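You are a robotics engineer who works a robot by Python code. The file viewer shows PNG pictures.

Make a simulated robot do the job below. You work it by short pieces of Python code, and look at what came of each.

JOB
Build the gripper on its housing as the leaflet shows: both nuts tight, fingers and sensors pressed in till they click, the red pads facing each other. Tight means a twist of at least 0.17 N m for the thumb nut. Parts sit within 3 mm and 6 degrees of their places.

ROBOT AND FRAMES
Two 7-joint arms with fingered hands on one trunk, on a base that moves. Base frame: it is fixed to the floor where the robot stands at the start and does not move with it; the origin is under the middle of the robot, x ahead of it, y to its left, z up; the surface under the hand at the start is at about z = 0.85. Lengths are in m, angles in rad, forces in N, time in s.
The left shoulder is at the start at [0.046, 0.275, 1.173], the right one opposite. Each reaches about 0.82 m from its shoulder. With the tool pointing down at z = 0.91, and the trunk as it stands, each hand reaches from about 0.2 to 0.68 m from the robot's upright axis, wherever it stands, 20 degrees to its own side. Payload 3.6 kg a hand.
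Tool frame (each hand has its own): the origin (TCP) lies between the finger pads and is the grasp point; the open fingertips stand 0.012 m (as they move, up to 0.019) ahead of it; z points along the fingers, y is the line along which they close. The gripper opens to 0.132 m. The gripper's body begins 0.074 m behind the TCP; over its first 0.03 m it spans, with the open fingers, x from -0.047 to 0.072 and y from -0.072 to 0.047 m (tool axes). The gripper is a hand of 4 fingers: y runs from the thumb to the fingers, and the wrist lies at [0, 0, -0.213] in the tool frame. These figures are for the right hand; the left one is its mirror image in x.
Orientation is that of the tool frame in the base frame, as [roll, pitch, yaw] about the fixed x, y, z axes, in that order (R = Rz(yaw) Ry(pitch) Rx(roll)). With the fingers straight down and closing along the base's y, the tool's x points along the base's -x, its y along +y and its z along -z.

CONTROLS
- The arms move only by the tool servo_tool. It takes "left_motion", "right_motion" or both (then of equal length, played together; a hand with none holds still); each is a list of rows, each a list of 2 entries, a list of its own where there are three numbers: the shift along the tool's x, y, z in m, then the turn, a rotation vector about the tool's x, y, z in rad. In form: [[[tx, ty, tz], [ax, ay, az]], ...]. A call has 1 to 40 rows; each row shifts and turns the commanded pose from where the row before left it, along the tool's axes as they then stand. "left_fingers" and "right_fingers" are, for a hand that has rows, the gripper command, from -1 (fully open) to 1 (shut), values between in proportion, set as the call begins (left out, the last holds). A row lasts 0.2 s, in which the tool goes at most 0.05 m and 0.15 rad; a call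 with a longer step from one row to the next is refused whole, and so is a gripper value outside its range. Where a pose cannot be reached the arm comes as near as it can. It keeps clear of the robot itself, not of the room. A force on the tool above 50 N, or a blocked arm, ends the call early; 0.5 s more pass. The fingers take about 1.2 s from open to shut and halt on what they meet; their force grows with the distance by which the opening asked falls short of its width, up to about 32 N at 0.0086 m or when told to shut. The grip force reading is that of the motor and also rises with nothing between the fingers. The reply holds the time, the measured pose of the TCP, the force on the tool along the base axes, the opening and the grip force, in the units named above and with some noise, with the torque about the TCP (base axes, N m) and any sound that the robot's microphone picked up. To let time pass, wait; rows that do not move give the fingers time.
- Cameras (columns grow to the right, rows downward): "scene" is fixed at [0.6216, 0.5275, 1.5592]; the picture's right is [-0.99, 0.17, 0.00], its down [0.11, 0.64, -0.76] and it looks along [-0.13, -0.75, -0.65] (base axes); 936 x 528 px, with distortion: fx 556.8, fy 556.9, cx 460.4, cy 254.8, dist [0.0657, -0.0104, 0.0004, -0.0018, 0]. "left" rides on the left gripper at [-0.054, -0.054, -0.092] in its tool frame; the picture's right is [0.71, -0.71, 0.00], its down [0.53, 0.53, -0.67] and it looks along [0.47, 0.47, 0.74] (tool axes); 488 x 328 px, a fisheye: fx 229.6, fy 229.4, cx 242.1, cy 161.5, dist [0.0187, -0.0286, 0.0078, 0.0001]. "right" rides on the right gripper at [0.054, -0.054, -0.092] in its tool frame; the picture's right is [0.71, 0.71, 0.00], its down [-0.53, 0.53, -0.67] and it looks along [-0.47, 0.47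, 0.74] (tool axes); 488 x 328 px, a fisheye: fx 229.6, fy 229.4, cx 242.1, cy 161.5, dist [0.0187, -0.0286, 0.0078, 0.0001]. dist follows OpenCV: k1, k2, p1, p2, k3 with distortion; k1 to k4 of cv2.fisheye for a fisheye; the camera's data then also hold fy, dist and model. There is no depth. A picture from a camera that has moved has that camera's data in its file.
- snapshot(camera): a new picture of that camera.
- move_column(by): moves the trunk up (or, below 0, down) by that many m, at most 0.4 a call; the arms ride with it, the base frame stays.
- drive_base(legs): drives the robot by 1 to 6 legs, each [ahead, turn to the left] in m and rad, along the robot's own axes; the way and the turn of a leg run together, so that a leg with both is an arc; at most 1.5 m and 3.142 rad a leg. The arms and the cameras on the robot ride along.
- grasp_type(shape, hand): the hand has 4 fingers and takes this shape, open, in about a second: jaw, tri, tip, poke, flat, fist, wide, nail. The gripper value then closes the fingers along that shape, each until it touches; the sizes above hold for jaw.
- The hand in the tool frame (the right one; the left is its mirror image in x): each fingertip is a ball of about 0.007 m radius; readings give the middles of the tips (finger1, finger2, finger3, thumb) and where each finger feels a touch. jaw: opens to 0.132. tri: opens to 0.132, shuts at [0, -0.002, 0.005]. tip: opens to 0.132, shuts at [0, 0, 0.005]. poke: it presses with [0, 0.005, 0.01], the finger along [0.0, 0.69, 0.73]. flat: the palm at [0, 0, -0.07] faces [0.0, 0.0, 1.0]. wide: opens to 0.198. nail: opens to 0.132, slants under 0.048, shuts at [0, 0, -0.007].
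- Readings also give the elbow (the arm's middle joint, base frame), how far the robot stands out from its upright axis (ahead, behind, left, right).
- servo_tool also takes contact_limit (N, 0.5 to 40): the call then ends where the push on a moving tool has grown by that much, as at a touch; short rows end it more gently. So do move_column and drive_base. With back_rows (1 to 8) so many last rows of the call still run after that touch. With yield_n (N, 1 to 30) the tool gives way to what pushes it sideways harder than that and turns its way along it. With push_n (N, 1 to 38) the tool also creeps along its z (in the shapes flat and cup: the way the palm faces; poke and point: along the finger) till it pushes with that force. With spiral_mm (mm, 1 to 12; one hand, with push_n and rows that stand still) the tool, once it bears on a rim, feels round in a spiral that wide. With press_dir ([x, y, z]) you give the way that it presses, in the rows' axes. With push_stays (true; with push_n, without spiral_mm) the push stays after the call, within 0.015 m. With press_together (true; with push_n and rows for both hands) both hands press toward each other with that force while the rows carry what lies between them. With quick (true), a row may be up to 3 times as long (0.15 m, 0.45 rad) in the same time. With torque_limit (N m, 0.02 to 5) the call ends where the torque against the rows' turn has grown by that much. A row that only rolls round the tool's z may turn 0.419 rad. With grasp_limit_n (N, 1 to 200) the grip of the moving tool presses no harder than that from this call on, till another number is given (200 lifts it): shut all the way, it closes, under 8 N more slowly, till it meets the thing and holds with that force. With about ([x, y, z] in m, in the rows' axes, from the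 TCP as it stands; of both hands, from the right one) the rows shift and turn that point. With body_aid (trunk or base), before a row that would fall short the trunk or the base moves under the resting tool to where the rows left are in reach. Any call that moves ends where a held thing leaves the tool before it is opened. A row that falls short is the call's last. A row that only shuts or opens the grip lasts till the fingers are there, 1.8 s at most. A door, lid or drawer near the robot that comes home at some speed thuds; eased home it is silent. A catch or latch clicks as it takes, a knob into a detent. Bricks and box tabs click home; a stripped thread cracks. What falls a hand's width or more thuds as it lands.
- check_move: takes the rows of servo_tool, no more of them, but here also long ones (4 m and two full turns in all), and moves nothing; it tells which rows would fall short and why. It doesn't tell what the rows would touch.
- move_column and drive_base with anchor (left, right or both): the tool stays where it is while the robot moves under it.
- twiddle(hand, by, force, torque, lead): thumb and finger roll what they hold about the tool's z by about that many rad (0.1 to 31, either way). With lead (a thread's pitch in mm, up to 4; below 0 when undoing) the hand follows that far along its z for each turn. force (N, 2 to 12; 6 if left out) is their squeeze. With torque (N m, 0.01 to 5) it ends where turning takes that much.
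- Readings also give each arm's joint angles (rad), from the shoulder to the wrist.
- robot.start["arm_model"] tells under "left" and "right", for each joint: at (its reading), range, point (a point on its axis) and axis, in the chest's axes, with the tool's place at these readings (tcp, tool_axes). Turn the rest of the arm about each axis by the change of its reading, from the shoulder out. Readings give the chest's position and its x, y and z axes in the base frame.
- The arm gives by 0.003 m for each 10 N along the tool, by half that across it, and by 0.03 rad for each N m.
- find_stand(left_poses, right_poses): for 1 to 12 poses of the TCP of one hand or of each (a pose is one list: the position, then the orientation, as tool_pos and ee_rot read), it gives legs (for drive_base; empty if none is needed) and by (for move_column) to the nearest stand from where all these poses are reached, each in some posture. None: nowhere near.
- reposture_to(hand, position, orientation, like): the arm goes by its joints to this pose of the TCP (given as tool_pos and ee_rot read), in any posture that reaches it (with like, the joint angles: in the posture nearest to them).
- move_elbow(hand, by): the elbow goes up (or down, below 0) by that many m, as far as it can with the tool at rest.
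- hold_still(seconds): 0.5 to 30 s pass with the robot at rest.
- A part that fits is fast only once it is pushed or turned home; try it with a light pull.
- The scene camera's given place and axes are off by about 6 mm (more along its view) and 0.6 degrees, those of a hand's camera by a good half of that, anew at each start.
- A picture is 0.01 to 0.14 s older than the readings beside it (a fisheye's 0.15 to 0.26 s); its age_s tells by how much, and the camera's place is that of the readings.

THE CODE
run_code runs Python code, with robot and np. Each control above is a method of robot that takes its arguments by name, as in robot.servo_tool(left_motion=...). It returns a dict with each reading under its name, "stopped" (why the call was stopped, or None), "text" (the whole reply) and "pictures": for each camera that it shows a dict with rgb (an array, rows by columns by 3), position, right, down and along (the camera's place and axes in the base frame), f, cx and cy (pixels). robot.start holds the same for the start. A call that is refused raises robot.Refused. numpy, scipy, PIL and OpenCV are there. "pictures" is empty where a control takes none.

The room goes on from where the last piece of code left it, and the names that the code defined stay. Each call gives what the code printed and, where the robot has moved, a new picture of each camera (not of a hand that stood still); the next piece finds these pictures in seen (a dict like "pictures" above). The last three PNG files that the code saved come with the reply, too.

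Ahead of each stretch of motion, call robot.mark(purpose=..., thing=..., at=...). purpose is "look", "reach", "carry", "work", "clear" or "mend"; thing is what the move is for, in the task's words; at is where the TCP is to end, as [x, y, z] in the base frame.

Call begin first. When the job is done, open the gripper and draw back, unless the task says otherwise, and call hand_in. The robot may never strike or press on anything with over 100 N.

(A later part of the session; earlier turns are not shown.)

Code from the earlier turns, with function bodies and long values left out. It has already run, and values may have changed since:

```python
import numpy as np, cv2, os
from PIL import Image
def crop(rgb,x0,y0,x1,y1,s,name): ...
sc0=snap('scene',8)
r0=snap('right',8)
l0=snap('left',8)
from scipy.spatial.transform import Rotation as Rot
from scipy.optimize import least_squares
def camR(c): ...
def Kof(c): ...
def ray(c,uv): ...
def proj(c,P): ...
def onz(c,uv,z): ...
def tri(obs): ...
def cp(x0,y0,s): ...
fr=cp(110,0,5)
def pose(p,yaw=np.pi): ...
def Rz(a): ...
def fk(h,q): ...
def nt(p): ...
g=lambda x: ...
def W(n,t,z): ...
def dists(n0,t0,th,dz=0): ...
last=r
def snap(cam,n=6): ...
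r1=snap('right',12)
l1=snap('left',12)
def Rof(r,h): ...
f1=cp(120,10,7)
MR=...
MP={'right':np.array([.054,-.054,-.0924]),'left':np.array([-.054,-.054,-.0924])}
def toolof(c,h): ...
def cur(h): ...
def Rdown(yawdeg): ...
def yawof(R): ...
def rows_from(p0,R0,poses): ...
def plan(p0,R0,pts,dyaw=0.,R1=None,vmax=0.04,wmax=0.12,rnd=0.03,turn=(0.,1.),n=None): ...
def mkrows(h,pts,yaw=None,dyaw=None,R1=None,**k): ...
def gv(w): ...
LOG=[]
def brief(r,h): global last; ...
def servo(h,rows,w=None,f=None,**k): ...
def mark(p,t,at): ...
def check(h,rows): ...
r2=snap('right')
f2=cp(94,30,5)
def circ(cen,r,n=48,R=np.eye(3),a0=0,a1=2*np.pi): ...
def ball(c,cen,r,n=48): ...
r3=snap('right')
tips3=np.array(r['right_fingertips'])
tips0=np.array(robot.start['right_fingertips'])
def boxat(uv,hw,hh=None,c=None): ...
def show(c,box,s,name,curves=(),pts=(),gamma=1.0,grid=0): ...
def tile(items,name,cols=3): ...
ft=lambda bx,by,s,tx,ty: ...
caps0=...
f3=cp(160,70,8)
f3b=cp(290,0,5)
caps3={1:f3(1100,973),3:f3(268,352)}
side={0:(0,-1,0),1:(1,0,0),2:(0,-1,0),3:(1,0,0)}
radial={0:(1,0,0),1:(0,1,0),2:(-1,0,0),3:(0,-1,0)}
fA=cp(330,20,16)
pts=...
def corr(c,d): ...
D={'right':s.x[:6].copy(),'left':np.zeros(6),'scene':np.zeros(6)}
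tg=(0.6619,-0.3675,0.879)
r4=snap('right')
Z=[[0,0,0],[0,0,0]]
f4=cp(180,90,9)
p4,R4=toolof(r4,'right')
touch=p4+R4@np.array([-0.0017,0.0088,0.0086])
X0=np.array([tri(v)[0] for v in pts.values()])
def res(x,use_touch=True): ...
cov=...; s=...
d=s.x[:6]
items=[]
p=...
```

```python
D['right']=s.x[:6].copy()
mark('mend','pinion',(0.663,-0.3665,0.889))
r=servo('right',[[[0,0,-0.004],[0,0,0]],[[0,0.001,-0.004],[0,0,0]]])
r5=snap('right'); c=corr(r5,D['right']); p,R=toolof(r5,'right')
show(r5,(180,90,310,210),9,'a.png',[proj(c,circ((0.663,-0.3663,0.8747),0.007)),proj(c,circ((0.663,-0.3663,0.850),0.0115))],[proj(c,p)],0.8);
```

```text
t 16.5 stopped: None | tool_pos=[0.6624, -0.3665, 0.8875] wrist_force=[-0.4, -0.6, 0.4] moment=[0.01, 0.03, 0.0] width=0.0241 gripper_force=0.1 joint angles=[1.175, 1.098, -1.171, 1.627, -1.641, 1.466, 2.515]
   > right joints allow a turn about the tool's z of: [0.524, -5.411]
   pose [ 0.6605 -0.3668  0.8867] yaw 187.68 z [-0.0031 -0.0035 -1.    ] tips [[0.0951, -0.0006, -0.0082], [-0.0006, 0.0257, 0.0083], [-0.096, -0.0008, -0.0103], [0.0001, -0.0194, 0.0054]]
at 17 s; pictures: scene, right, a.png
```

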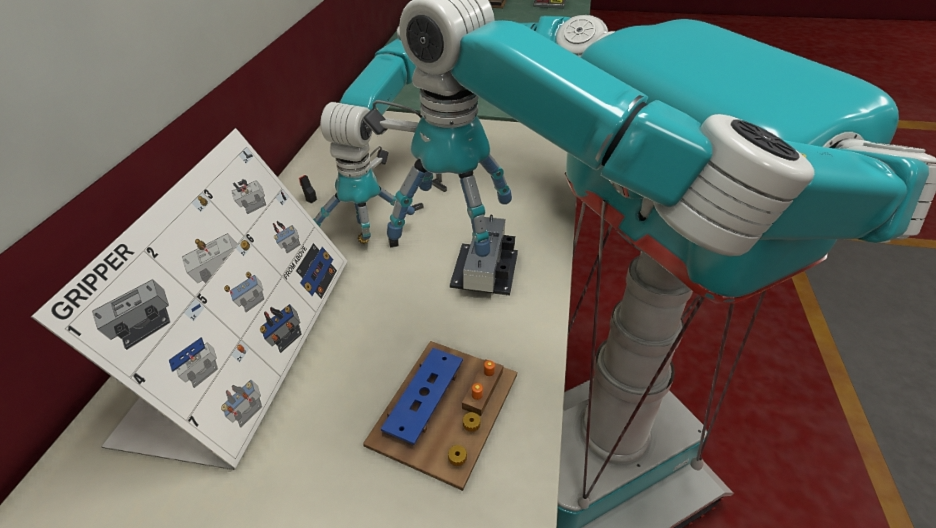

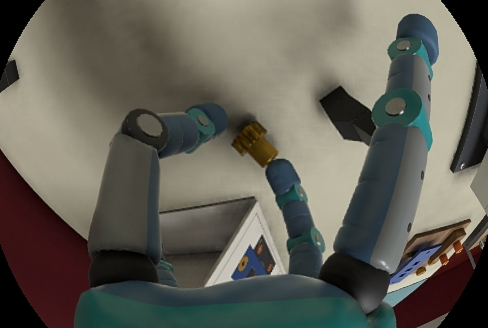

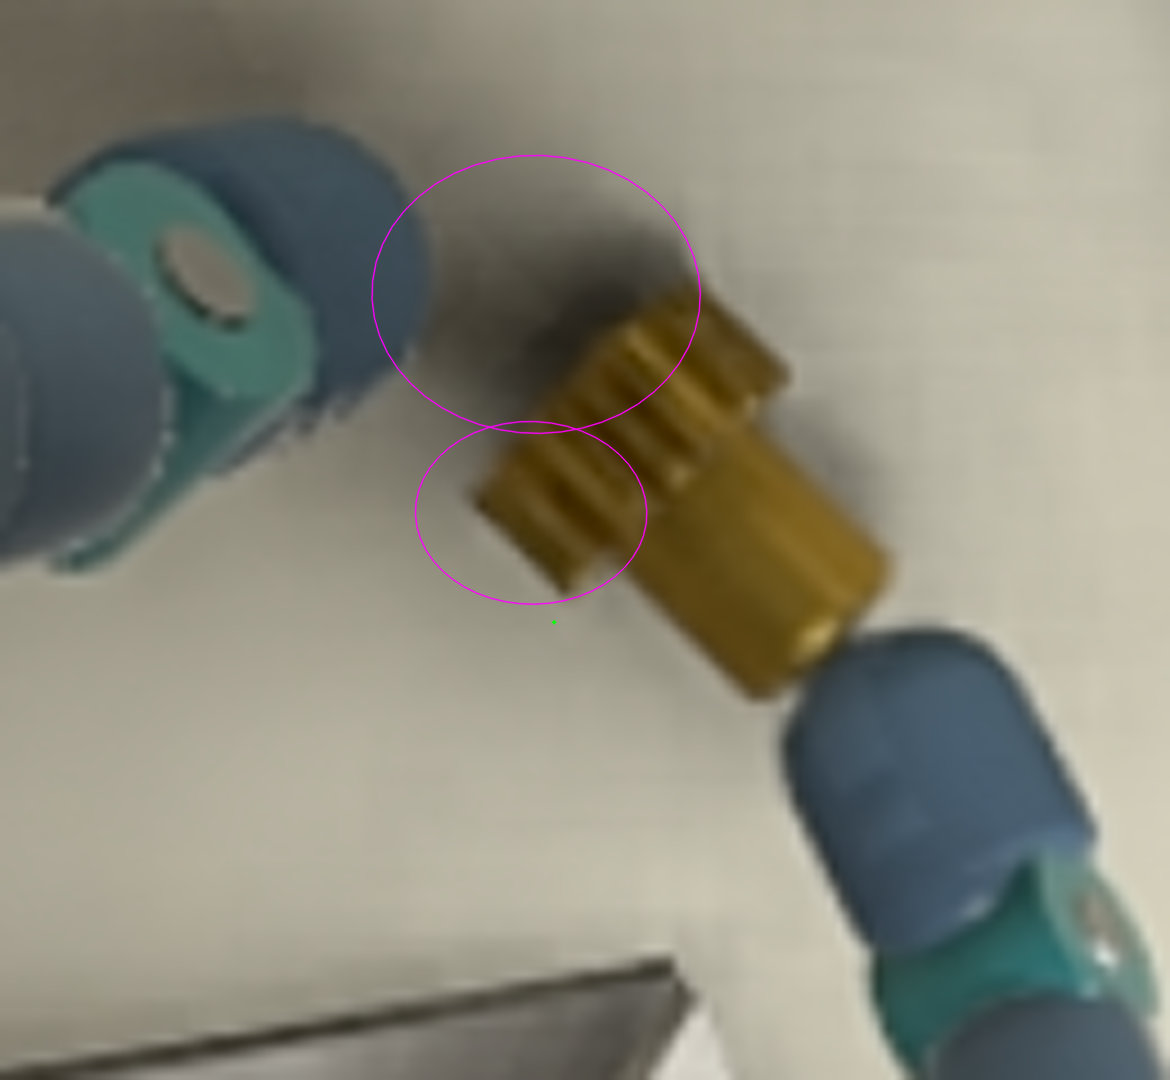

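```python
r6=snap('right'); sc6=snap('scene'); l6=snap('left')
print(np.abs(r6['rgbf']-r5['rgbf']).max(), r6['position']-r5['position'])
tile([(r6,(210,105,310,195),8,[],[],0.7),(sc6,(345,215,385,251),20,[],[],0.7)],'a.png',2)
print(proj(l6,[0.663,-0.36,0.86]))
```

```text
176.83334 [ 0.     -0.0001  0.0001]
[393.7539 -76.5457]
at 17 s; pictures: a.png
```

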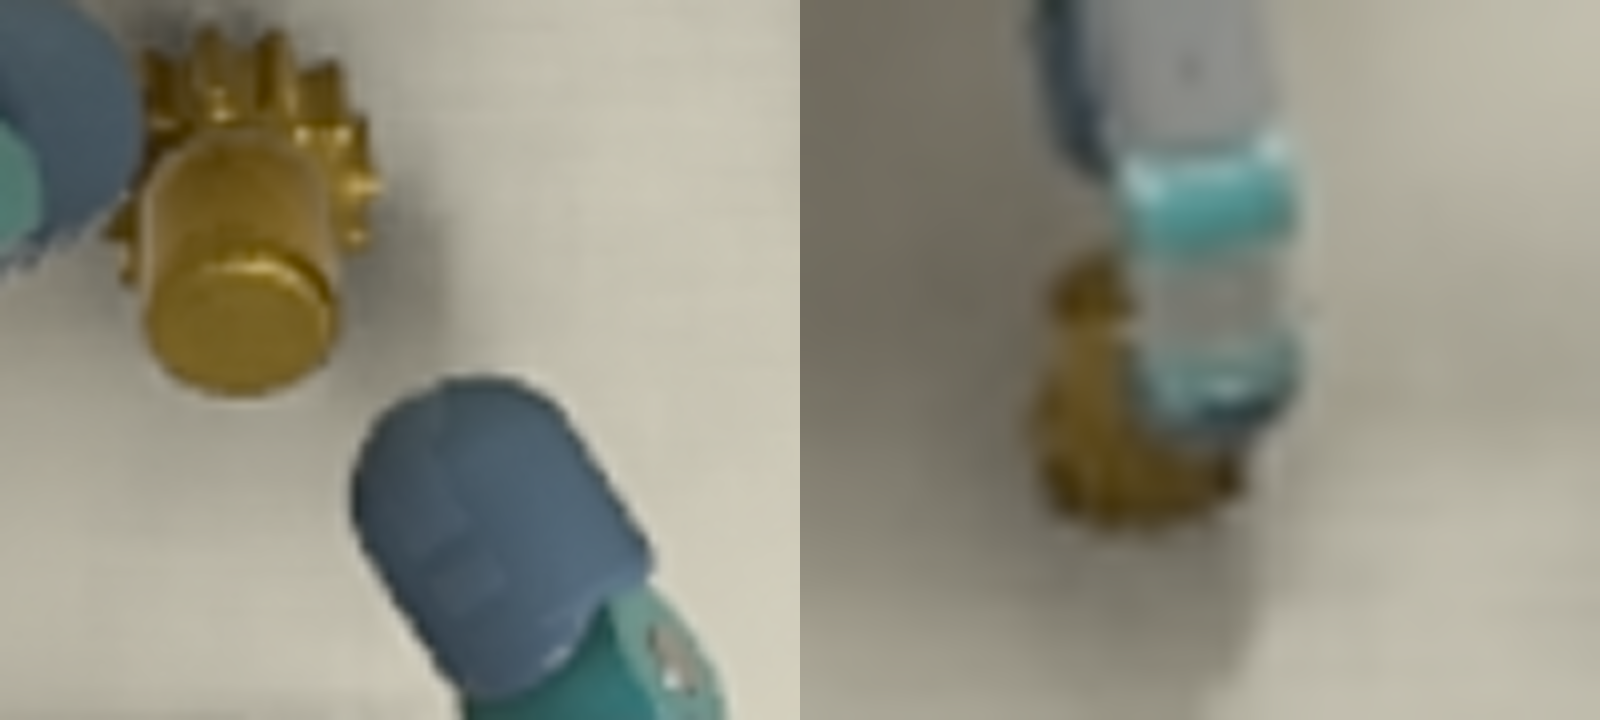

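```python
from scipy.ndimage import map_coordinates, gaussian_filter
def samp(img,uv): 
    uv=np.asarray(uv); return np.stack([map_coordinates(img[...,k],[uv[...,1],uv[...,0]],order=3,mode='nearest') for k in range(3)],-1)
def C(c): return corr(c,D[c['cam']])
def track(ca,cb,X,hw=7):
    """shift (px) of the patch round X in cb against the place predicted from ca"""
    A,B=C(ca),C(cb); uv=proj(A,X); g=np.stack(np.meshgrid(np.arange(-hw,hw+1),np.arange(-hw,hw+1)),-1).reshape(-1,2)+uv
    P=onz(A,g,X[2]); gb=proj(B,P); a=samp(ca['rgbf'],g); a=(a-a.mean())/a.std()
    def f(d):
        b=samp(cb['rgbf'],gb+d); return ((b-b.mean())/b.std()-a).ravel()
    return least_squares(f,[0,0.],diff_step=None,x_scale=1).x
feat={'leaf':onz(C(r3),f3(745,930),0.852),'f1c':onz(C(r3),f3b(123,462),0.851),'f1c2':onz(C(r3),f3b(222,390),0.851),'bp':onz(C(r3),f3b(795,826),0.857)}
for k,X in feat.items(): print(k,X,track(r3,r4,X),track(r3,r5,X),track(r3,r6,X))
for l in LOG: 
    R=Rot.from_euler('xyz',l[2]).as_matrix(); print(R.T@(l[3]-l[1]),Rot.from_matrix(R.T@l[4]@MR[l[0]].T).as_rotvec())
f6=cp(210,105,8)
print(onz(C(r6),f6(241,320),0.8747), tri([(C(r2),fA(678,610)),(C(r6),f6(241,320))]), cur('right'))
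```

```text
leaf [ 0.6958 -0.3028  0.852 ] [-5.7848  0.442 ] [-0.6577 -1.0038] [-0.7364 -1.5407]
f1c [ 0.6142 -0.3499  0.851 ] [-1.5661 -0.0832] [ 0.46   -1.1211] [ 0.3686 -1.6737]
f1c2 [ 0.5983 -0.3518  0.851 ] [-1.3611  0.1197] [ 0.7121 -1.0736] [ 0.5573 -1.6146]
bp [ 0.5127 -0.199   0.857 ] [-1.7832  0.9216] [-0.9144 -0.0731] [-0.9261 -0.4435]
[ 0.6615 -0.3673  0.8747] (array([ 0.6626, -0.3657,  0.8725]), [[-0.3, -0.3], [0.2, 0.4]]) (array([ 0.6607, -0.367 ,  0.8867]), array([[-0.991 , -0.1338, -0.0033],
       [-0.1338,  0.991 , -0.0039],
       [ 0.0038, -0.0035, -1.    ]]))
at 17 s; pictures: none, as the robot has not moved
```

```python
mark('reach','pinion',(0.662,-0.366,0.874))
r=robot.hold_still(seconds=0.5); brief(r,'right'); print(r['right_ee_rot'])
r7=snap('right')
for k,X in feat.items(): print(k,track(r6,r7,X),proj(C(r7),X)-proj(C(r6),X))
print(r7['position']-r6['position'],Rot.from_matrix(camR(r6).T@camR(r7)).as_rotvec())
l7=snap('left'); print(l7['position'],l6['position'],l1['position'],toolof(l7,'left')[0],r['left_tool_pos'])
```

```text
t 17.4 stopped: None | tool_pos=[0.6626, -0.3663, 0.8879] wrist_force=[-0.2, 0.5, 0.1] moment=[0.03, 0.0, 0.01] width=0.0237 gripper_force=0.0 joint angles=[1.176, 1.098, -1.171, 1.627, -1.641, 1.468, 2.515]
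   pose [ 0.6618 -0.3667  0.8873] yaw 187.69 z [-0.0039 -0.004  -1.    ] tips [[0.0951, -0.0006, -0.0082], [0.0, 0.02, 0.0047], [-0.096, -0.0008, -0.0103], [0.0001, -0.0194, 0.0054]]
[-3.139, -0.005, -3.009]
leaf [-1.2149  0.9497] [ 0.8792 -1.2342]
f1c [-1.5631  1.3702] [ 1.0785 -1.7157]
f1c2 [-1.5034  1.2436] [ 1.0058 -1.6853]
bp [-0.627   0.8359] [ 0.4571 -1.0935]
[0.0012 0.0003 0.0006] [0.0003 0.0003 0.0002]
[ 0.6096 -0.0458  1.2473] [ 0.6096 -0.0458  1.2474] [ 0.6081 -0.0466  1.2471] [ 0.5413 -0.0114  1.155 ] [0.5398, -0.0108, 1.1542]
at 17 s; pictures: scene
```

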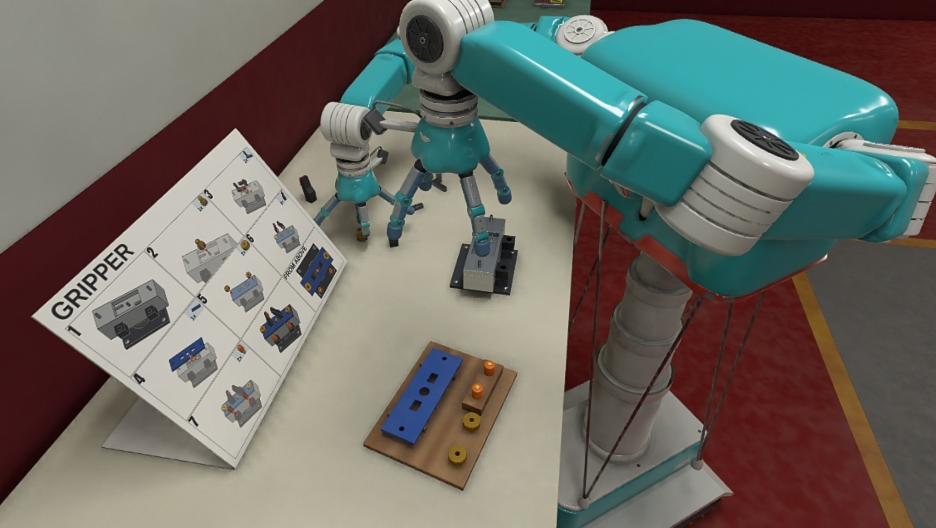

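```python
def rel(h,dps,dyaw=0.,level=False,**k):
    p0,R0=cur(h); pts=[p0+np.array(d) for d in dps]
    R1=Rdown(yawof(R0)+dyaw) if level else None
    return plan(p0,R0,pts,dyaw,R1,**k)
r=servo('right',rel('right',[(0.001,0.0003,-0.0135)],level=True,vmax=0.005),contact_limit=4)
if not r['stopped']:
    r=servo('right',[Z],f=1,grasp_limit_n=6)
```

```text
t 18.8 stopped: None | tool_pos=[0.6632, -0.3655, 0.8723] wrist_force=[0.7, 0.5, -0.1] moment=[-0.01, 0.0, 0.01] width=0.0237 gripper_force=0.1 joint angles=[1.157, 1.082, -1.182, 1.607, -1.658, 1.443, 2.506]
   > right joints allow a turn about the tool's z of: [0.524, -5.411]
   pose [ 0.6633 -0.3683  0.8725] yaw 187.60 z [-0.0047 -0.0027 -1.    ] tips [[0.0951, -0.0006, -0.0082], [0.0, 0.02, 0.0047], [-0.096, -0.0008, -0.0103], [0.0001, -0.0194, 0.0054]]
t 20.3 stopped: None | tool_pos=[0.6619, -0.3668, 0.8735] wrist_force=[0.0, 0.2, -0.4] moment=[-0.02, 0.0, -0.04] width=0.0047 gripper_force=0.0 joint angles=[1.157, 1.082, -1.182, 1.609, -1.658, 1.445, 2.508]
   > right joints allow a turn about the tool's z of: [0.524, -5.411]
   pose [ 0.6646 -0.367   0.8735] yaw 187.57 z [-0.0036 -0.0038 -1.    ] tips [[0.0876, 0.0, -0.0029], [0.0001, 0.0059, 0.0022], [-0.0898, 0.0, -0.0041], [-0.0003, -0.0062, 0.0035]]
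at 20 s; pictures: scene, right
```

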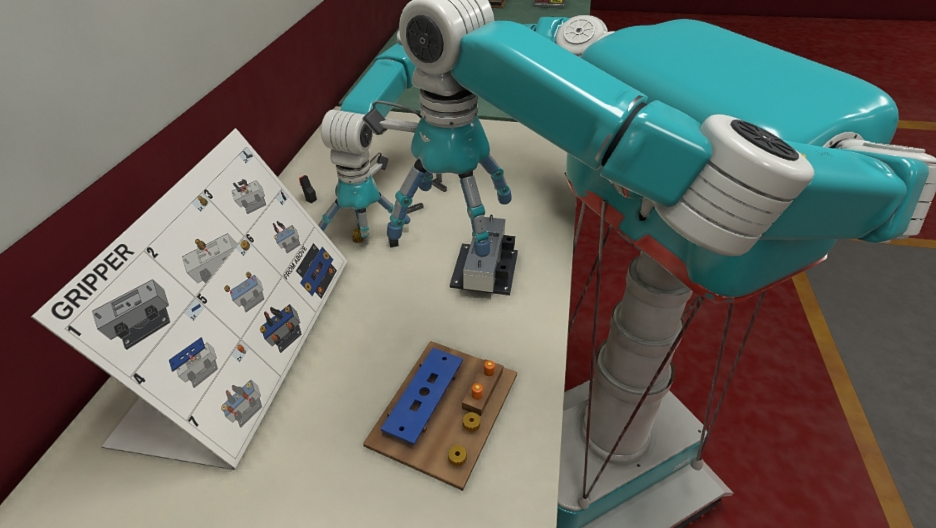

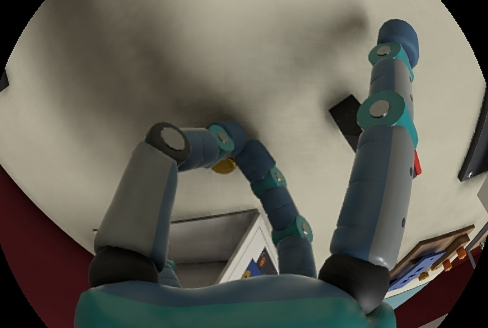

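```python
r8=snap('right'); sc8=snap('scene')
def tcpmarks(c,rd,h='right'):
    p=np.array(rd[h+'_tool_pos']); R=Rof(rd,h); return [proj(C(c),p+R@np.array(t)) for t in rd[h+'_fingertips']]
rd8=last
tile([(r8,(190,105,290,195),8,[],[],0.7),(sc8,(340,211,380,247),20,[],tcpmarks(sc8,rd8),0.7)],'a.png',2)
show(sc8,(300,130,420,255),10,'b.png',[],tcpmarks(sc8,rd8),0.8);
```

```text
at 20 s; pictures: a.png, b.png
```

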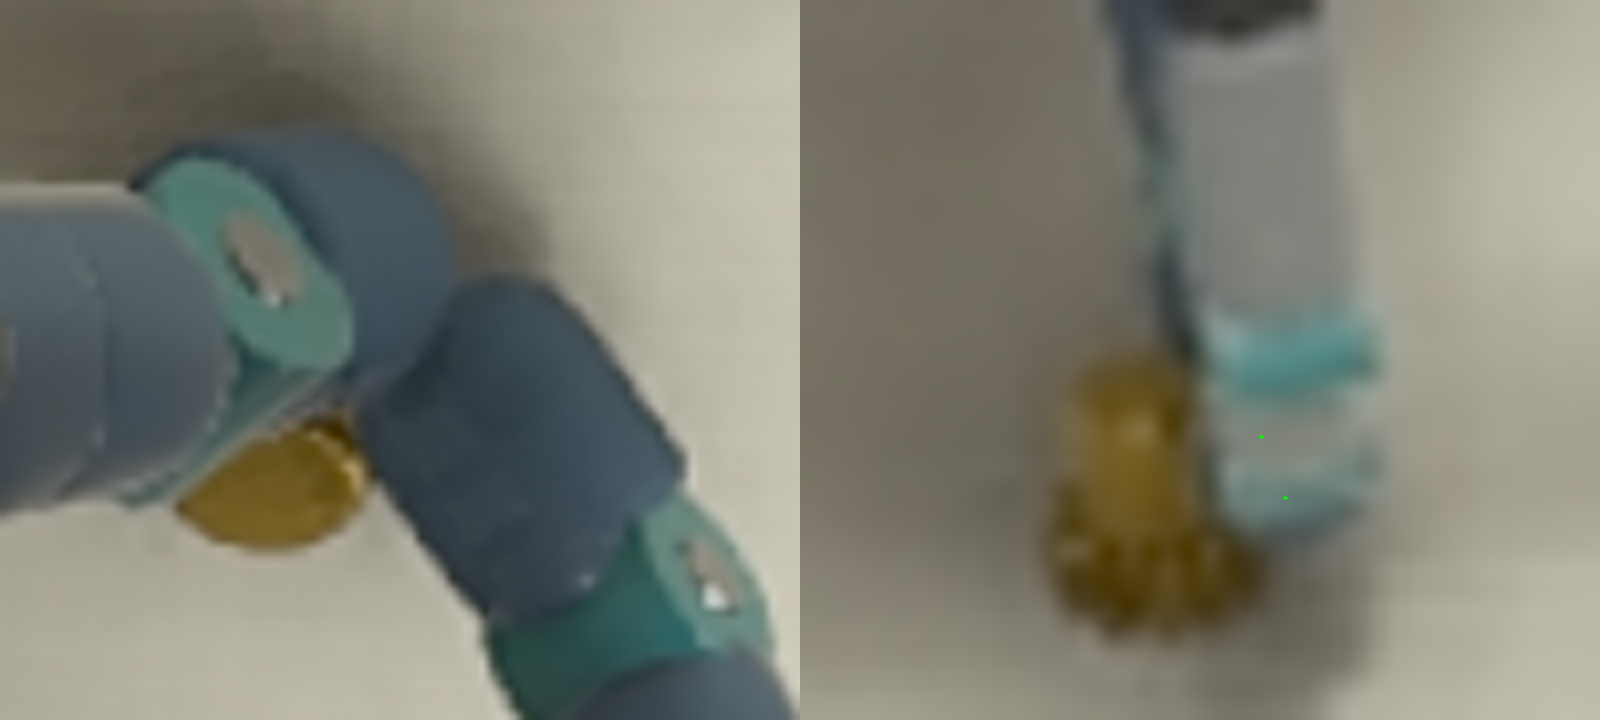

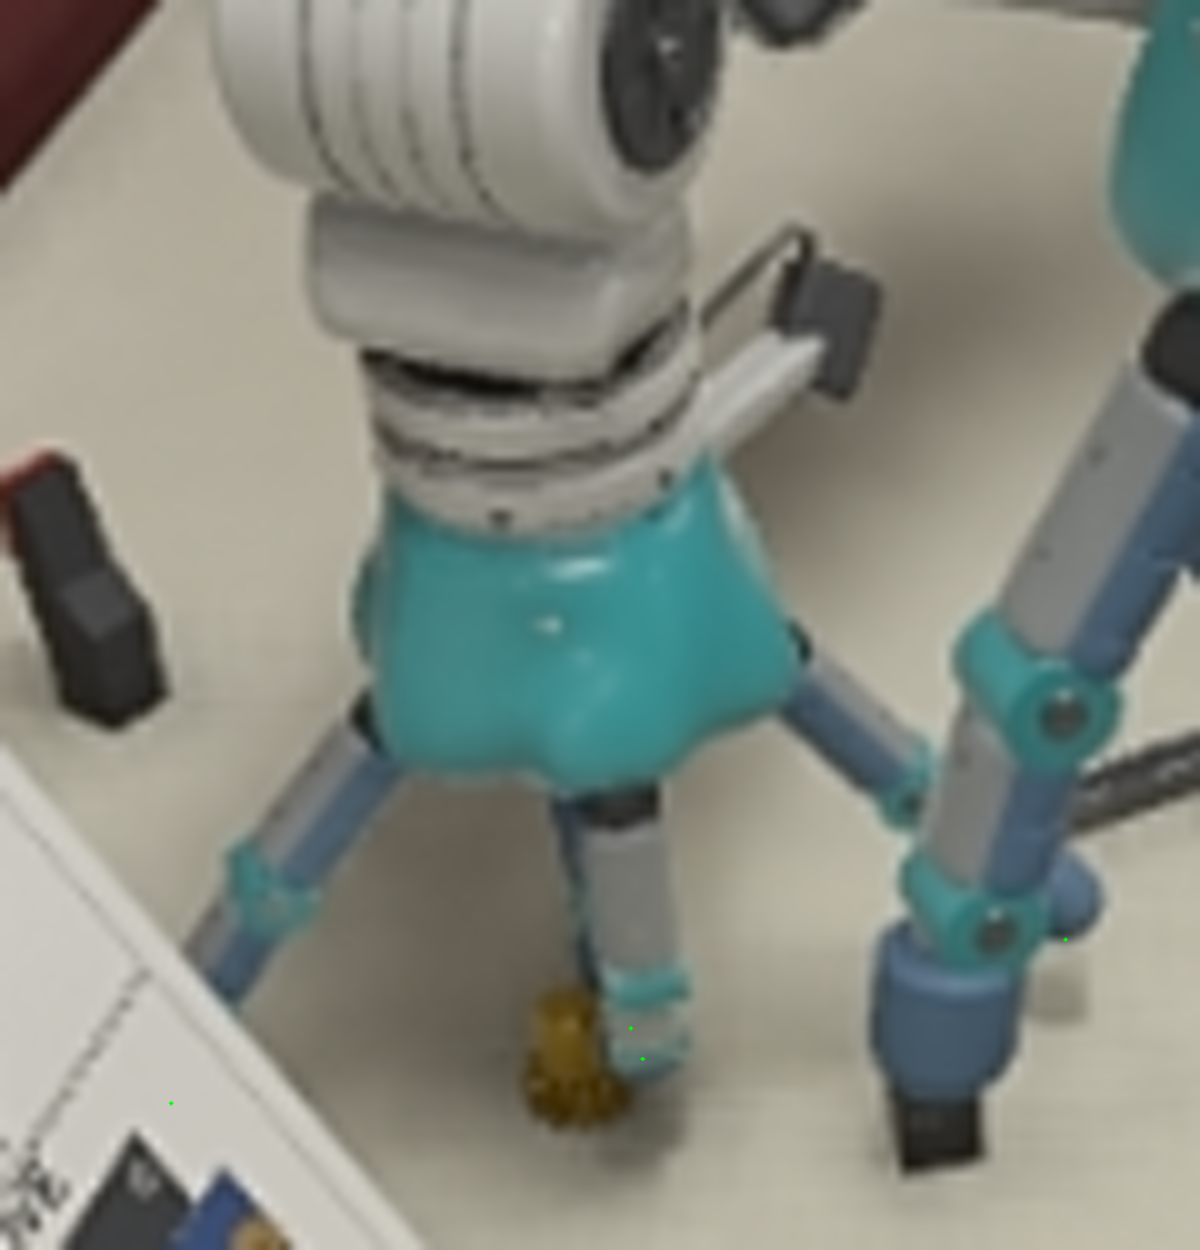

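```python
f8=cp(190,105,8)
VIEW={'r0':r0,'r1':r1,'r2':r2,'r3':r3,'r6':r6,'r8':r8,'sc0':sc0,'l0':l0,'l1':l1}
OBS={'pin2':[('r2',fA(678,610)),('r3',f3(621,513))],'pin6':[('r6',f6(241,320))],'pin8':[('r8',f8(268,474))],
 'leaf':[('r0',fr(388,833)),('r1',f1(856,882)),('r2',f2(1385,483)),('r3',f3(745,930))],
 'bp_near':[('r0',fr(836,742)),('r3',f3b(795,826))],'bp_far':[('r0',fr(731,500)),('r3',f3b(920,272))],
 'f1c2':[('r1',f1(1107,607)),('r3',f3b(222,390))],'rackB':[('r0',fr(228,476)),('r1',f1(1025,238))]}
vn=['r0','r1','r2','r3','r6','r8']; pn=list(OBS)
def shift(c,e): c2=dict(c); c2['position']=c['position']+e; return c2
p8,R8=toolof(r8,'right'); p6,R6=toolof(r6,'right')
def res(x):
    d=x[:6]; E=dict(zip(vn,x[6:6+3*len(vn)].reshape(-1,3))); X=dict(zip(pn,x[6+3*len(vn):-5].reshape(-1,3))); y=x[-5:]
    out=[d[:3]/np.array([0.002,0.002,0.008]),d[3:]/0.004]+[e/0.0007 for e in E.values()]
    for k,v in OBS.items():
        for n,uv in v: out.append((proj(shift(corr(VIEW[n],d),E[n]),X[k])-uv)/0.4)
    for c,T,caps,o in ((r0,tips0,caps0,y[1:3]),(r3,tips3,caps3,y[3:5])):
        p,R=toolof(c,'right')
        for i,uv in caps.items(): out.append((proj(corr(c,d),p+R@(T[i]+np.array(side[i])*y[0]+np.array(radial[i])*o[0]+[0,0,o[1]]))-uv)/1.2)
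    q=R8.T@(X['pin8']-p8-E['r8']); out.append([(q[0]+0.013)/0.001,q[1]/0.001,(X['pin8'][2]-X['pin2'][2])/0.0002,(X['pin6'][2]-X['pin2'][2])/0.0002,(X['pin2'][2]-0.8743)/0.001])
    return np.concatenate(out)
X0=[tri([(VIEW[n],uv) for n,uv in v])[0] if len(v)>1 else onz(VIEW[v[0][0]],v[0][1],0.875) for v in OBS.values()]
s=least_squares(res,np.r_[np.zeros(6+3*len(vn)),np.ravel(X0),0.008,0,-0.012,0.01,-0.01],x_scale=0.001)
sd=np.sqrt(np.diag(np.linalg.inv(s.jac.T@s.jac)))
print(s.x[:6]*1000,sd[:6]*1000,s.cost,'tool',MR['right']@s.x[:3]); E=dict(zip(vn,s.x[6:6+3*len(vn)].reshape(-1,3))); X=dict(zip(pn,s.x[6+3*len(vn):-5].reshape(-1,3)))
print(E,X,s.x[-5:],sep='\n'); print('pin8 in tool',R8.T@(X['pin8']-p8-E['r8']),'pin6 in tool',R6.T@(X['pin6']-p6-E['r6'])); print(np.round(s.fun,1))
D['right']=s.x[:6].copy()
c=shift(C(r8),E['r8']); c6=shift(C(r6),E['r6'])
tile([(r8,(190,105,290,195),8,[proj(c,circ(X['pin8'],0.0065))]+[proj(C(r8),ball(C(r8),p8+R8@np.array(t),0.007)) for t in rd8['right_fingertips']],[],0.7),
 (r6,(190,95,290,185),8,[proj(c6,circ(X['pin6'],0.0065)),proj(c6,circ(X['pin6']-[0,0,.024],0.0105))]+[proj(C(r6),ball(C(r6),p6+R6@np.array(t),0.007)) for t in ([0,.02,.0047],[0,-.0194,.0054])],[],0.7)],'a.png',2)
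```

```text
[ 0.6038  0.8751  7.6747  2.6617 -1.6557  2.5466] [0.3646 0.9908 1.6583 2.2355 2.4527 2.6305] 9.159332236812899 tool [-0.0037  0.0045  0.0051]
{'r0': array([-0.0001,  0.0001,  0.    ]), 'r1': array([ 0.    , -0.0004, -0.0001]), 'r2': array([-0.    ,  0.0006,  0.0002]), 'r3': array([ 0.0001, -0.0004, -0.0004]), 'r6': array([ 0., -0., -0.]), 'r8': array([ 0.    , -0.    ,  0.0003])}
{'pin2': array([ 0.6664, -0.3623,  0.8743]), 'pin6': array([ 0.6649, -0.3629,  0.8743]), 'pin8': array([ 0.6771, -0.366 ,  0.8742]), 'leaf': array([ 0.6999, -0.2975,  0.8504]), 'bp_near': array([ 0.5171, -0.2001,  0.8602]), 'bp_far': array([ 0.4739, -0.3099,  0.8544]), 'f1c2': array([ 0.6005, -0.3461,  0.8473]), 'rackB': array([ 0.5787, -0.4529,  0.8791])}
[ 0.0076 -0.0039 -0.0184  0.0089 -0.0173]
pin8 in tool [-0.0126 -0.0006 -0.0005] pin6 in tool [-0.0048  0.0036  0.0124]
[ 0.3  0.4  1.   0.7 -0.4  0.6 -0.2  0.2  0.   0.1 -0.5 -0.1 -0.   0.9  0.2  0.1 -0.5 -0.5  0.  -0.  -0.   0.  -0.   0.4  0.1  0.6 -0.  -0.6 -0.  -0.   0.
  0.2  0.6  0.5 -0.2  0.5  0.2 -0.5 -0.4  0.   0.   0.2  0.  -0.1 -0.3 -0.6  0.   0.3 -0.1 -0.8  0.1  0.3  0.   0.1 -0.  -0.1  0.1  1.   1.8 -1.3 -0.6  0.3
  0.3 -0.4 -1.7  0.7 -0.3 -0.5  0.4 -0.6 -0.1  0.  -0. ]
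at 20 s; pictures: a.png
```

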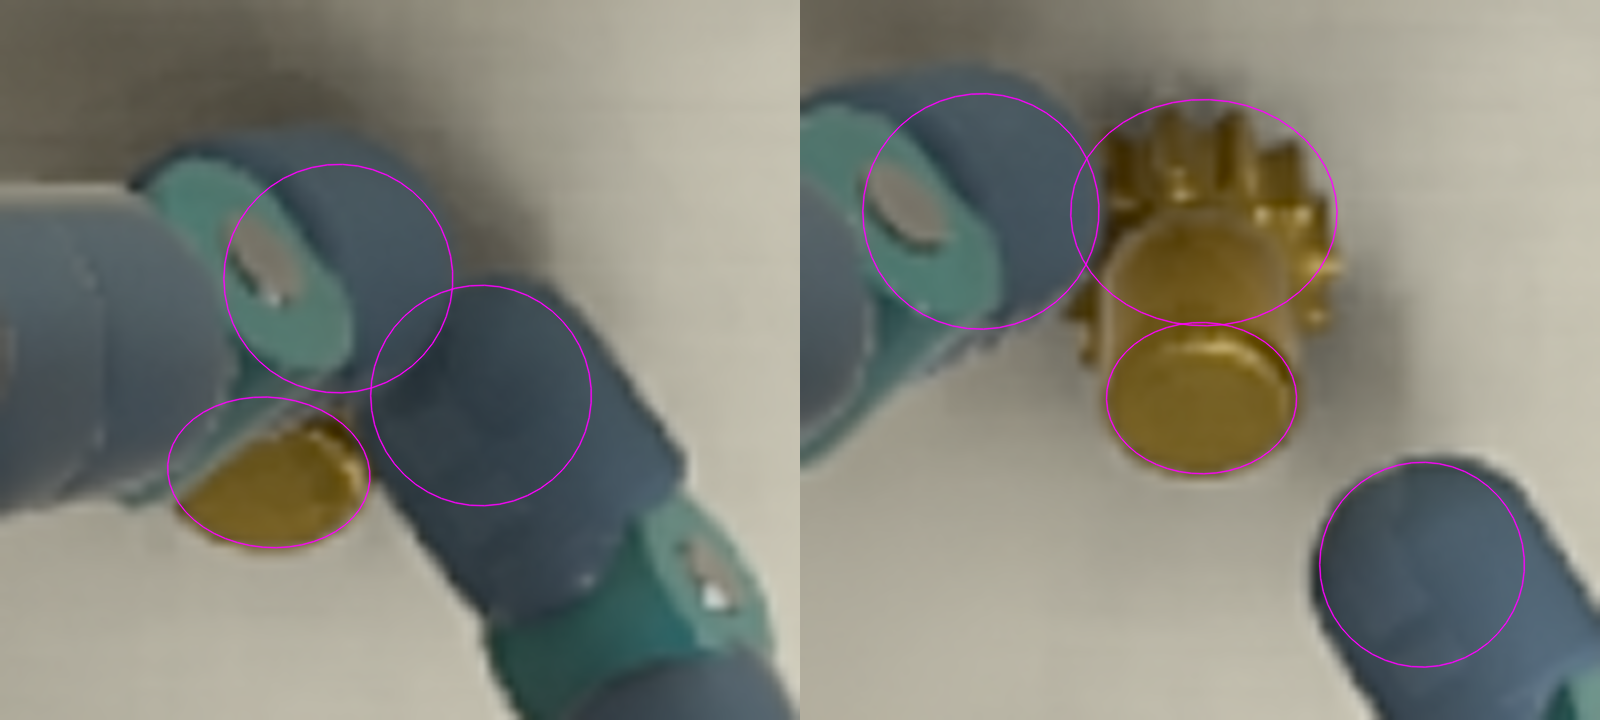

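```python
mark('mend','pinion',(0.677,-0.366,0.8735))
r=servo('right',[Z,Z,[[-0.003,0,0],[0,0,0]],[[-0.005,-0.0003,0],[0,0,0]],[[-0.0035,-0.0003,0],[0,0,0]],[[-0.0013,0,0],[0,0,0]]],w=0.026)
```

```text
t 22.2 stopped: None | tool_pos=[0.6755, -0.3657, 0.8732] wrist_force=[0.1, 0.1, -0.6] moment=[0.01, 0.01, 0.0] width=0.0252 gripper_force=0.0 joint angles=[1.168, 1.056, -1.182, 1.543, -1.656, 1.449, 2.468]
   > right joints allow a turn about the tool's z of: [0.524, -5.411]
   pose [ 0.6756 -0.3671  0.873 ] yaw 187.63 z [-0.0046 -0.0029 -1.    ] tips [[0.0902, 0.0008, -0.0039], [-0.0003, 0.0187, 0.0049], [-0.096, -0.0005, -0.0082], [-0.0001, -0.0199, 0.0058]]
at 22 s; pictures: scene, right
```

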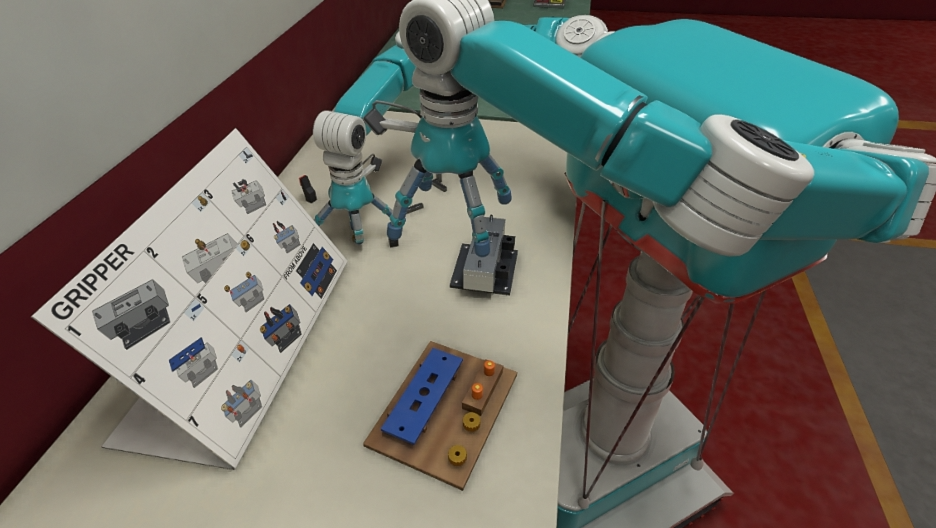

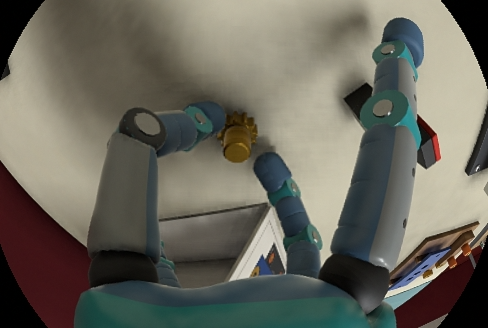

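```python
def edgept(img,uv,nrm,rng=2.5,sign=0,mode='rgb',step=0.25):
    """strongest step across uv along nrm; returns offset (px) and strength"""
    t=np.arange(-rng-1,rng+1.01,step); tg=np.stack([-nrm[:,1],nrm[:,0]],1)
    prof=np.mean([samp(img,(uv+k*tg)[:,None,:]+t[None,:,None]*nrm[:,None,:]) for k in (-.7,0,.7)],0)
    k=int(round(0.5/step)); g=prof[:,2*k:]-prof[:,:-2*k]; tt=t[k:-k]
    if isinstance(mode,str): m=np.linalg.norm(g,axis=2)*(1 if sign==0 else np.sign(g.sum(2))*sign)
    else: m=g@np.array(mode,float); m=np.abs(m) if sign==0 else m*sign
    i=np.argmax(m[:,1:-1],1)+1; a=np.arange(len(uv)); y0,y1,y2=m[a,i-1],m[a,i],m[a,i+1]
    den=y0-2*y1+y2; off=tt[i]+np.where(den<-1e-6,0.5*(y0-y2)/np.minimum(den,-1e-6),0).clip(-1,1)*step
    ok=(y1>=y0)&(y1>=y2)
    return off,y1*ok
def intool(c,h=None):
    """the picture with its (calibrated) camera given in the tool frame"""
    h=h or c['cam']; c2=dict(c); c2['position']=MP[h].copy(); c2['right'],c2['down'],c2['along']=MR[h].T; return corr(c2,D[h])
r9=snap('right'); ct=intool(r9); p,R=toolof(r9,'right')
zt_=p[2]-0.8743
show(r9,(190,95,290,195),10,'a.png',[proj(ct,circ((0,0,zt_),0.0066)),proj(ct,circ((0,0,zt_+.024),0.0105))]+[(proj(ct,ball(ct,np.array(t),0.007)),(0,255,255)) for t in last['right_fingertips']],[],0.7); print(zt_)
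```

```text
-0.0012879294627341498
at 22 s; pictures: a.png
```

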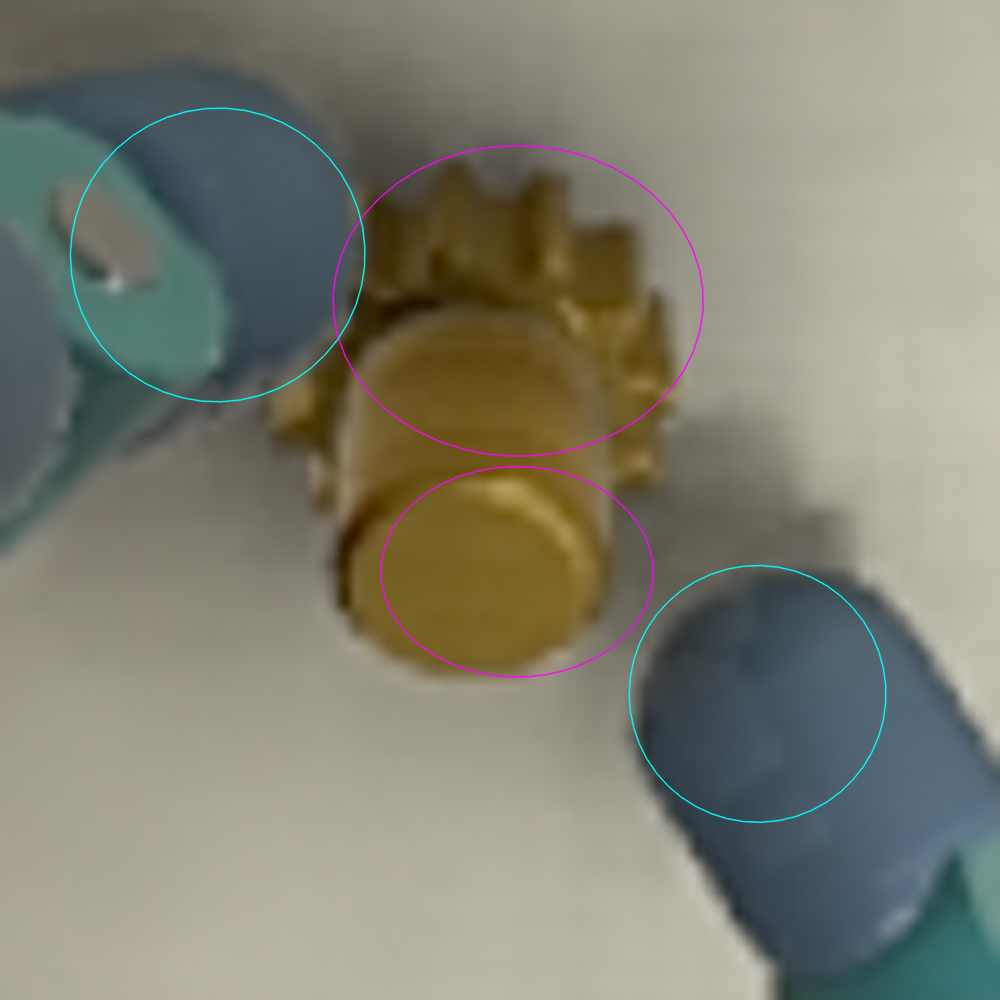

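```python
def normals(uv):
    t=np.gradient(uv,axis=0); t/=np.linalg.norm(t,axis=1)[:,None]+1e-12; return np.stack([t[:,1],-t[:,0]],1)
def fit(fn,x0,rngs=(4,2.5,1.5,1.2),prior=None,thr=6,sig=0.3,verbose=False):
    """fn(x)-> list of (pic, uv polyline, opts); fits x to the picture's edges"""
    x=np.array(x0,float)
    for rng in rngs:
        T=[]
        for c,uv,o in fn(x):
            n=normals(uv); off,st=edgept(c['rgbf'],uv,n,min(rng,o.get('rng',9)),o.get('sign',0),o.get('mode','rgb'))
            H,Wd=c['rgb'].shape[:2]; ok=(st>o.get('thr',thr))&(uv[:,0]>2)&(uv[:,0]<Wd-3)&(uv[:,1]>2)&(uv[:,1]<H-3)
            if 'mask' in c: ok&=~c['mask'][np.clip(np.round(uv[:,1]).astype(int),0,H-1),np.clip(np.round(uv[:,0]).astype(int),0,Wd-1)]
            T.append((uv+n*off[:,None],n,ok*o.get('w',1.)))
        def f(x):
            r=[((uv-t)*n).sum(1)*w/sig for (c,uv,o),(t,n,w) in zip(fn(x),T)]
            r=np.concatenate(r); r=np.sign(r)*np.sqrt(2*np.log1p(r*r/2*(1.2/rng)**2))*rng/1.2
            return np.concatenate([r,prior(x)]) if prior else r
        s=least_squares(f,x,x_scale=0.001,max_nfev=25); x=s.x
    d=np.concatenate([((uv-t)*n).sum(1)[w>0] for (c,uv,o),(t,n,w) in zip(fn(x),T)])
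    try: sd=np.sqrt(np.diag(np.linalg.inv(s.jac.T@s.jac)))
    except Exception: sd=None
    if verbose: print('n',len(d),'median|r|',np.median(np.abs(d)).round(2),'rms',d.std().round(2))
    return x,sd,T
def seg(a,b,n=10,m=0.1): u=np.linspace(m,1-m,n)[:,None]; return np.array(a,float)*(1-u)+np.array(b,float)*u
def cylsides(c,cen,ax,r,h0,h1,n=8):
    ax=np.array(ax,float); v=c['position']-cen; v=v-ax*(v@ax); L=np.linalg.norm(v); v/=L; w=np.cross(ax,v); out=[]
    for sg in (1,-1):
        o=r*(v*r/L+sg*w*np.sqrt(1-(r/L)**2)); out.append(seg(cen+o+ax*h0,cen+o+ax*h1,n,0))
    return out
def arc(c,cen,ax,r,a0,a1,n=14):
    """arc of a circle round ax; angle 0 faces the camera"""
    ax=np.array(ax,float); v=c['position']-cen; v=v-ax*(v@ax); v/=np.linalg.norm(v); w=np.cross(ax,v); a=np.radians(np.linspace(a0,a1,n))[:,None]
    return cen+r*(np.cos(a)*v+np.sin(a)*w)
def pinion_in_tool(c,z,x0=(0,0)):
    ct=intool(c)
    def fn(x):
        cen=np.array([x[0],x[1],z]); return [(c,proj(ct,arc(ct,cen,(0,0,-1),x[2],95,265,24)),dict(mode=(0,0,1)))]
    x,sd,T=fit(fn,[*x0,0.0066],prior=lambda x:np.array([(x[2]-0.0065)/0.0002])); return x
x=pinion_in_tool(r9,zt_,(-0.0018,-0.0012)); print(x)
r=servo('right',[[[x[0]*.6,x[1]*.4,0],[0,0,0]],[[x[0]*.4,x[1]*.2,0],[0,0,0]]])
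r10=snap('right'); x=pinion_in_tool(r10,zt_); print(x)
if abs(x[0])<0.0009:
    mark('reach','pinion',cur('right')[0]); r=servo('right',[Z],f=1,grasp_limit_n=6)
```

```text
[-0.0015 -0.0016  0.0067]
t 23.0 stopped: None | tool_pos=[0.6768, -0.366, 0.8723] wrist_force=[0.2, -0.9, -0.7] moment=[0.01, 0.0, -0.01] width=0.0252 gripper_force=0.0 joint angles=[1.168, 1.054, -1.182, 1.536, -1.656, 1.449, 2.463]
   > right joints allow a turn about the tool's z of: [0.524, -5.411]
   pose [ 0.6762 -0.3652  0.8726] yaw 187.60 z [-0.0025 -0.0024 -1.    ] tips [[0.0902, 0.0008, -0.0039], [-0.0003, 0.0187, 0.0049], [-0.096, -0.0005, -0.0082], [-0.0001, -0.0199, 0.0058]]
[ 0.0008 -0.0003  0.0068]
t 24.5 stopped: None | tool_pos=[0.6767, -0.366, 0.872] wrist_force=[0.0, -0.3, -0.4] moment=[-0.03, 0.01, -0.01] width=0.0102 gripper_force=6.1 joint angles=[1.168, 1.054, -1.182, 1.536, -1.656, 1.447, 2.463]
   > right_touch: [-, [0.0013, 0.0076, 0.0052], -, [0.0006, -0.0059, 0.0044]]
   > right joints allow a turn about the tool's z of: [0.524, -5.411]
   pose [ 0.6762 -0.3653  0.8723] yaw 187.61 z [-0.0026 -0.0026 -1.    ] tips [[0.0872, -0.0003, -0.0011], [0.0007, 0.0123, 0.0049], [-0.0894, 0.0005, -0.0037], [0.0003, -0.0114, 0.0046]]
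at 25 s; pictures: scene, right
```

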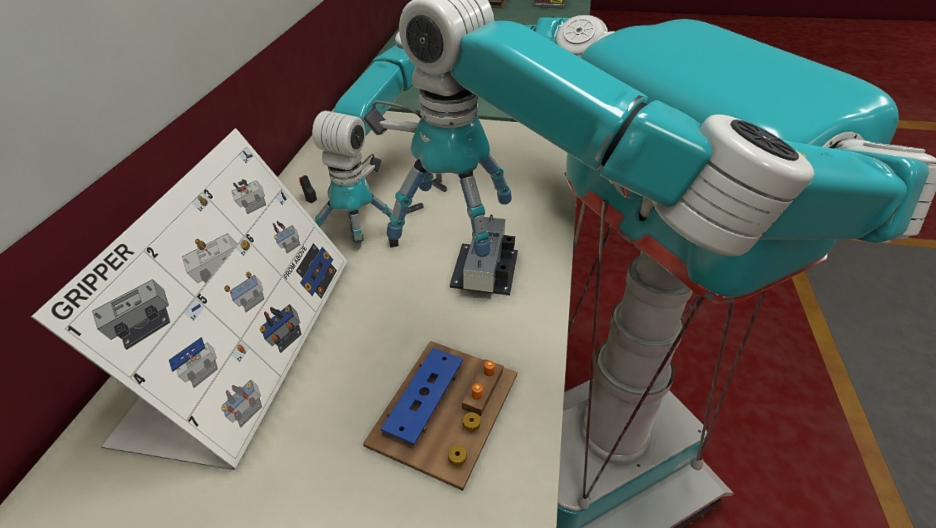

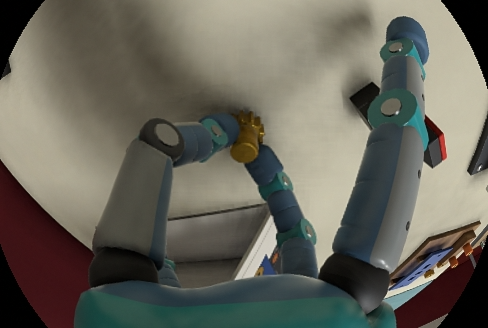

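```python
r11=snap('right'); ct=intool(r11); zt_=0.8723-0.8743
x=pinion_in_tool(r11,zt_,(0.002,0.0005)); print(x)
cen=np.array([x[0],x[1],zt_])
show(r11,(195,95,295,195),10,'a.png',[proj(ct,circ(cen,0.0067)),proj(ct,circ(cen+[0,0,.024],0.0105)),proj(ct,circ(cen+[0,0,.016],0.0105))]+[(proj(ct,ball(ct,np.array(t),0.007)),(0,255,255)) for t in last['right_fingertips']],[],0.7);
```

```text
[0.0008 0.     0.0062]
at 25 s; pictures: a.png
```

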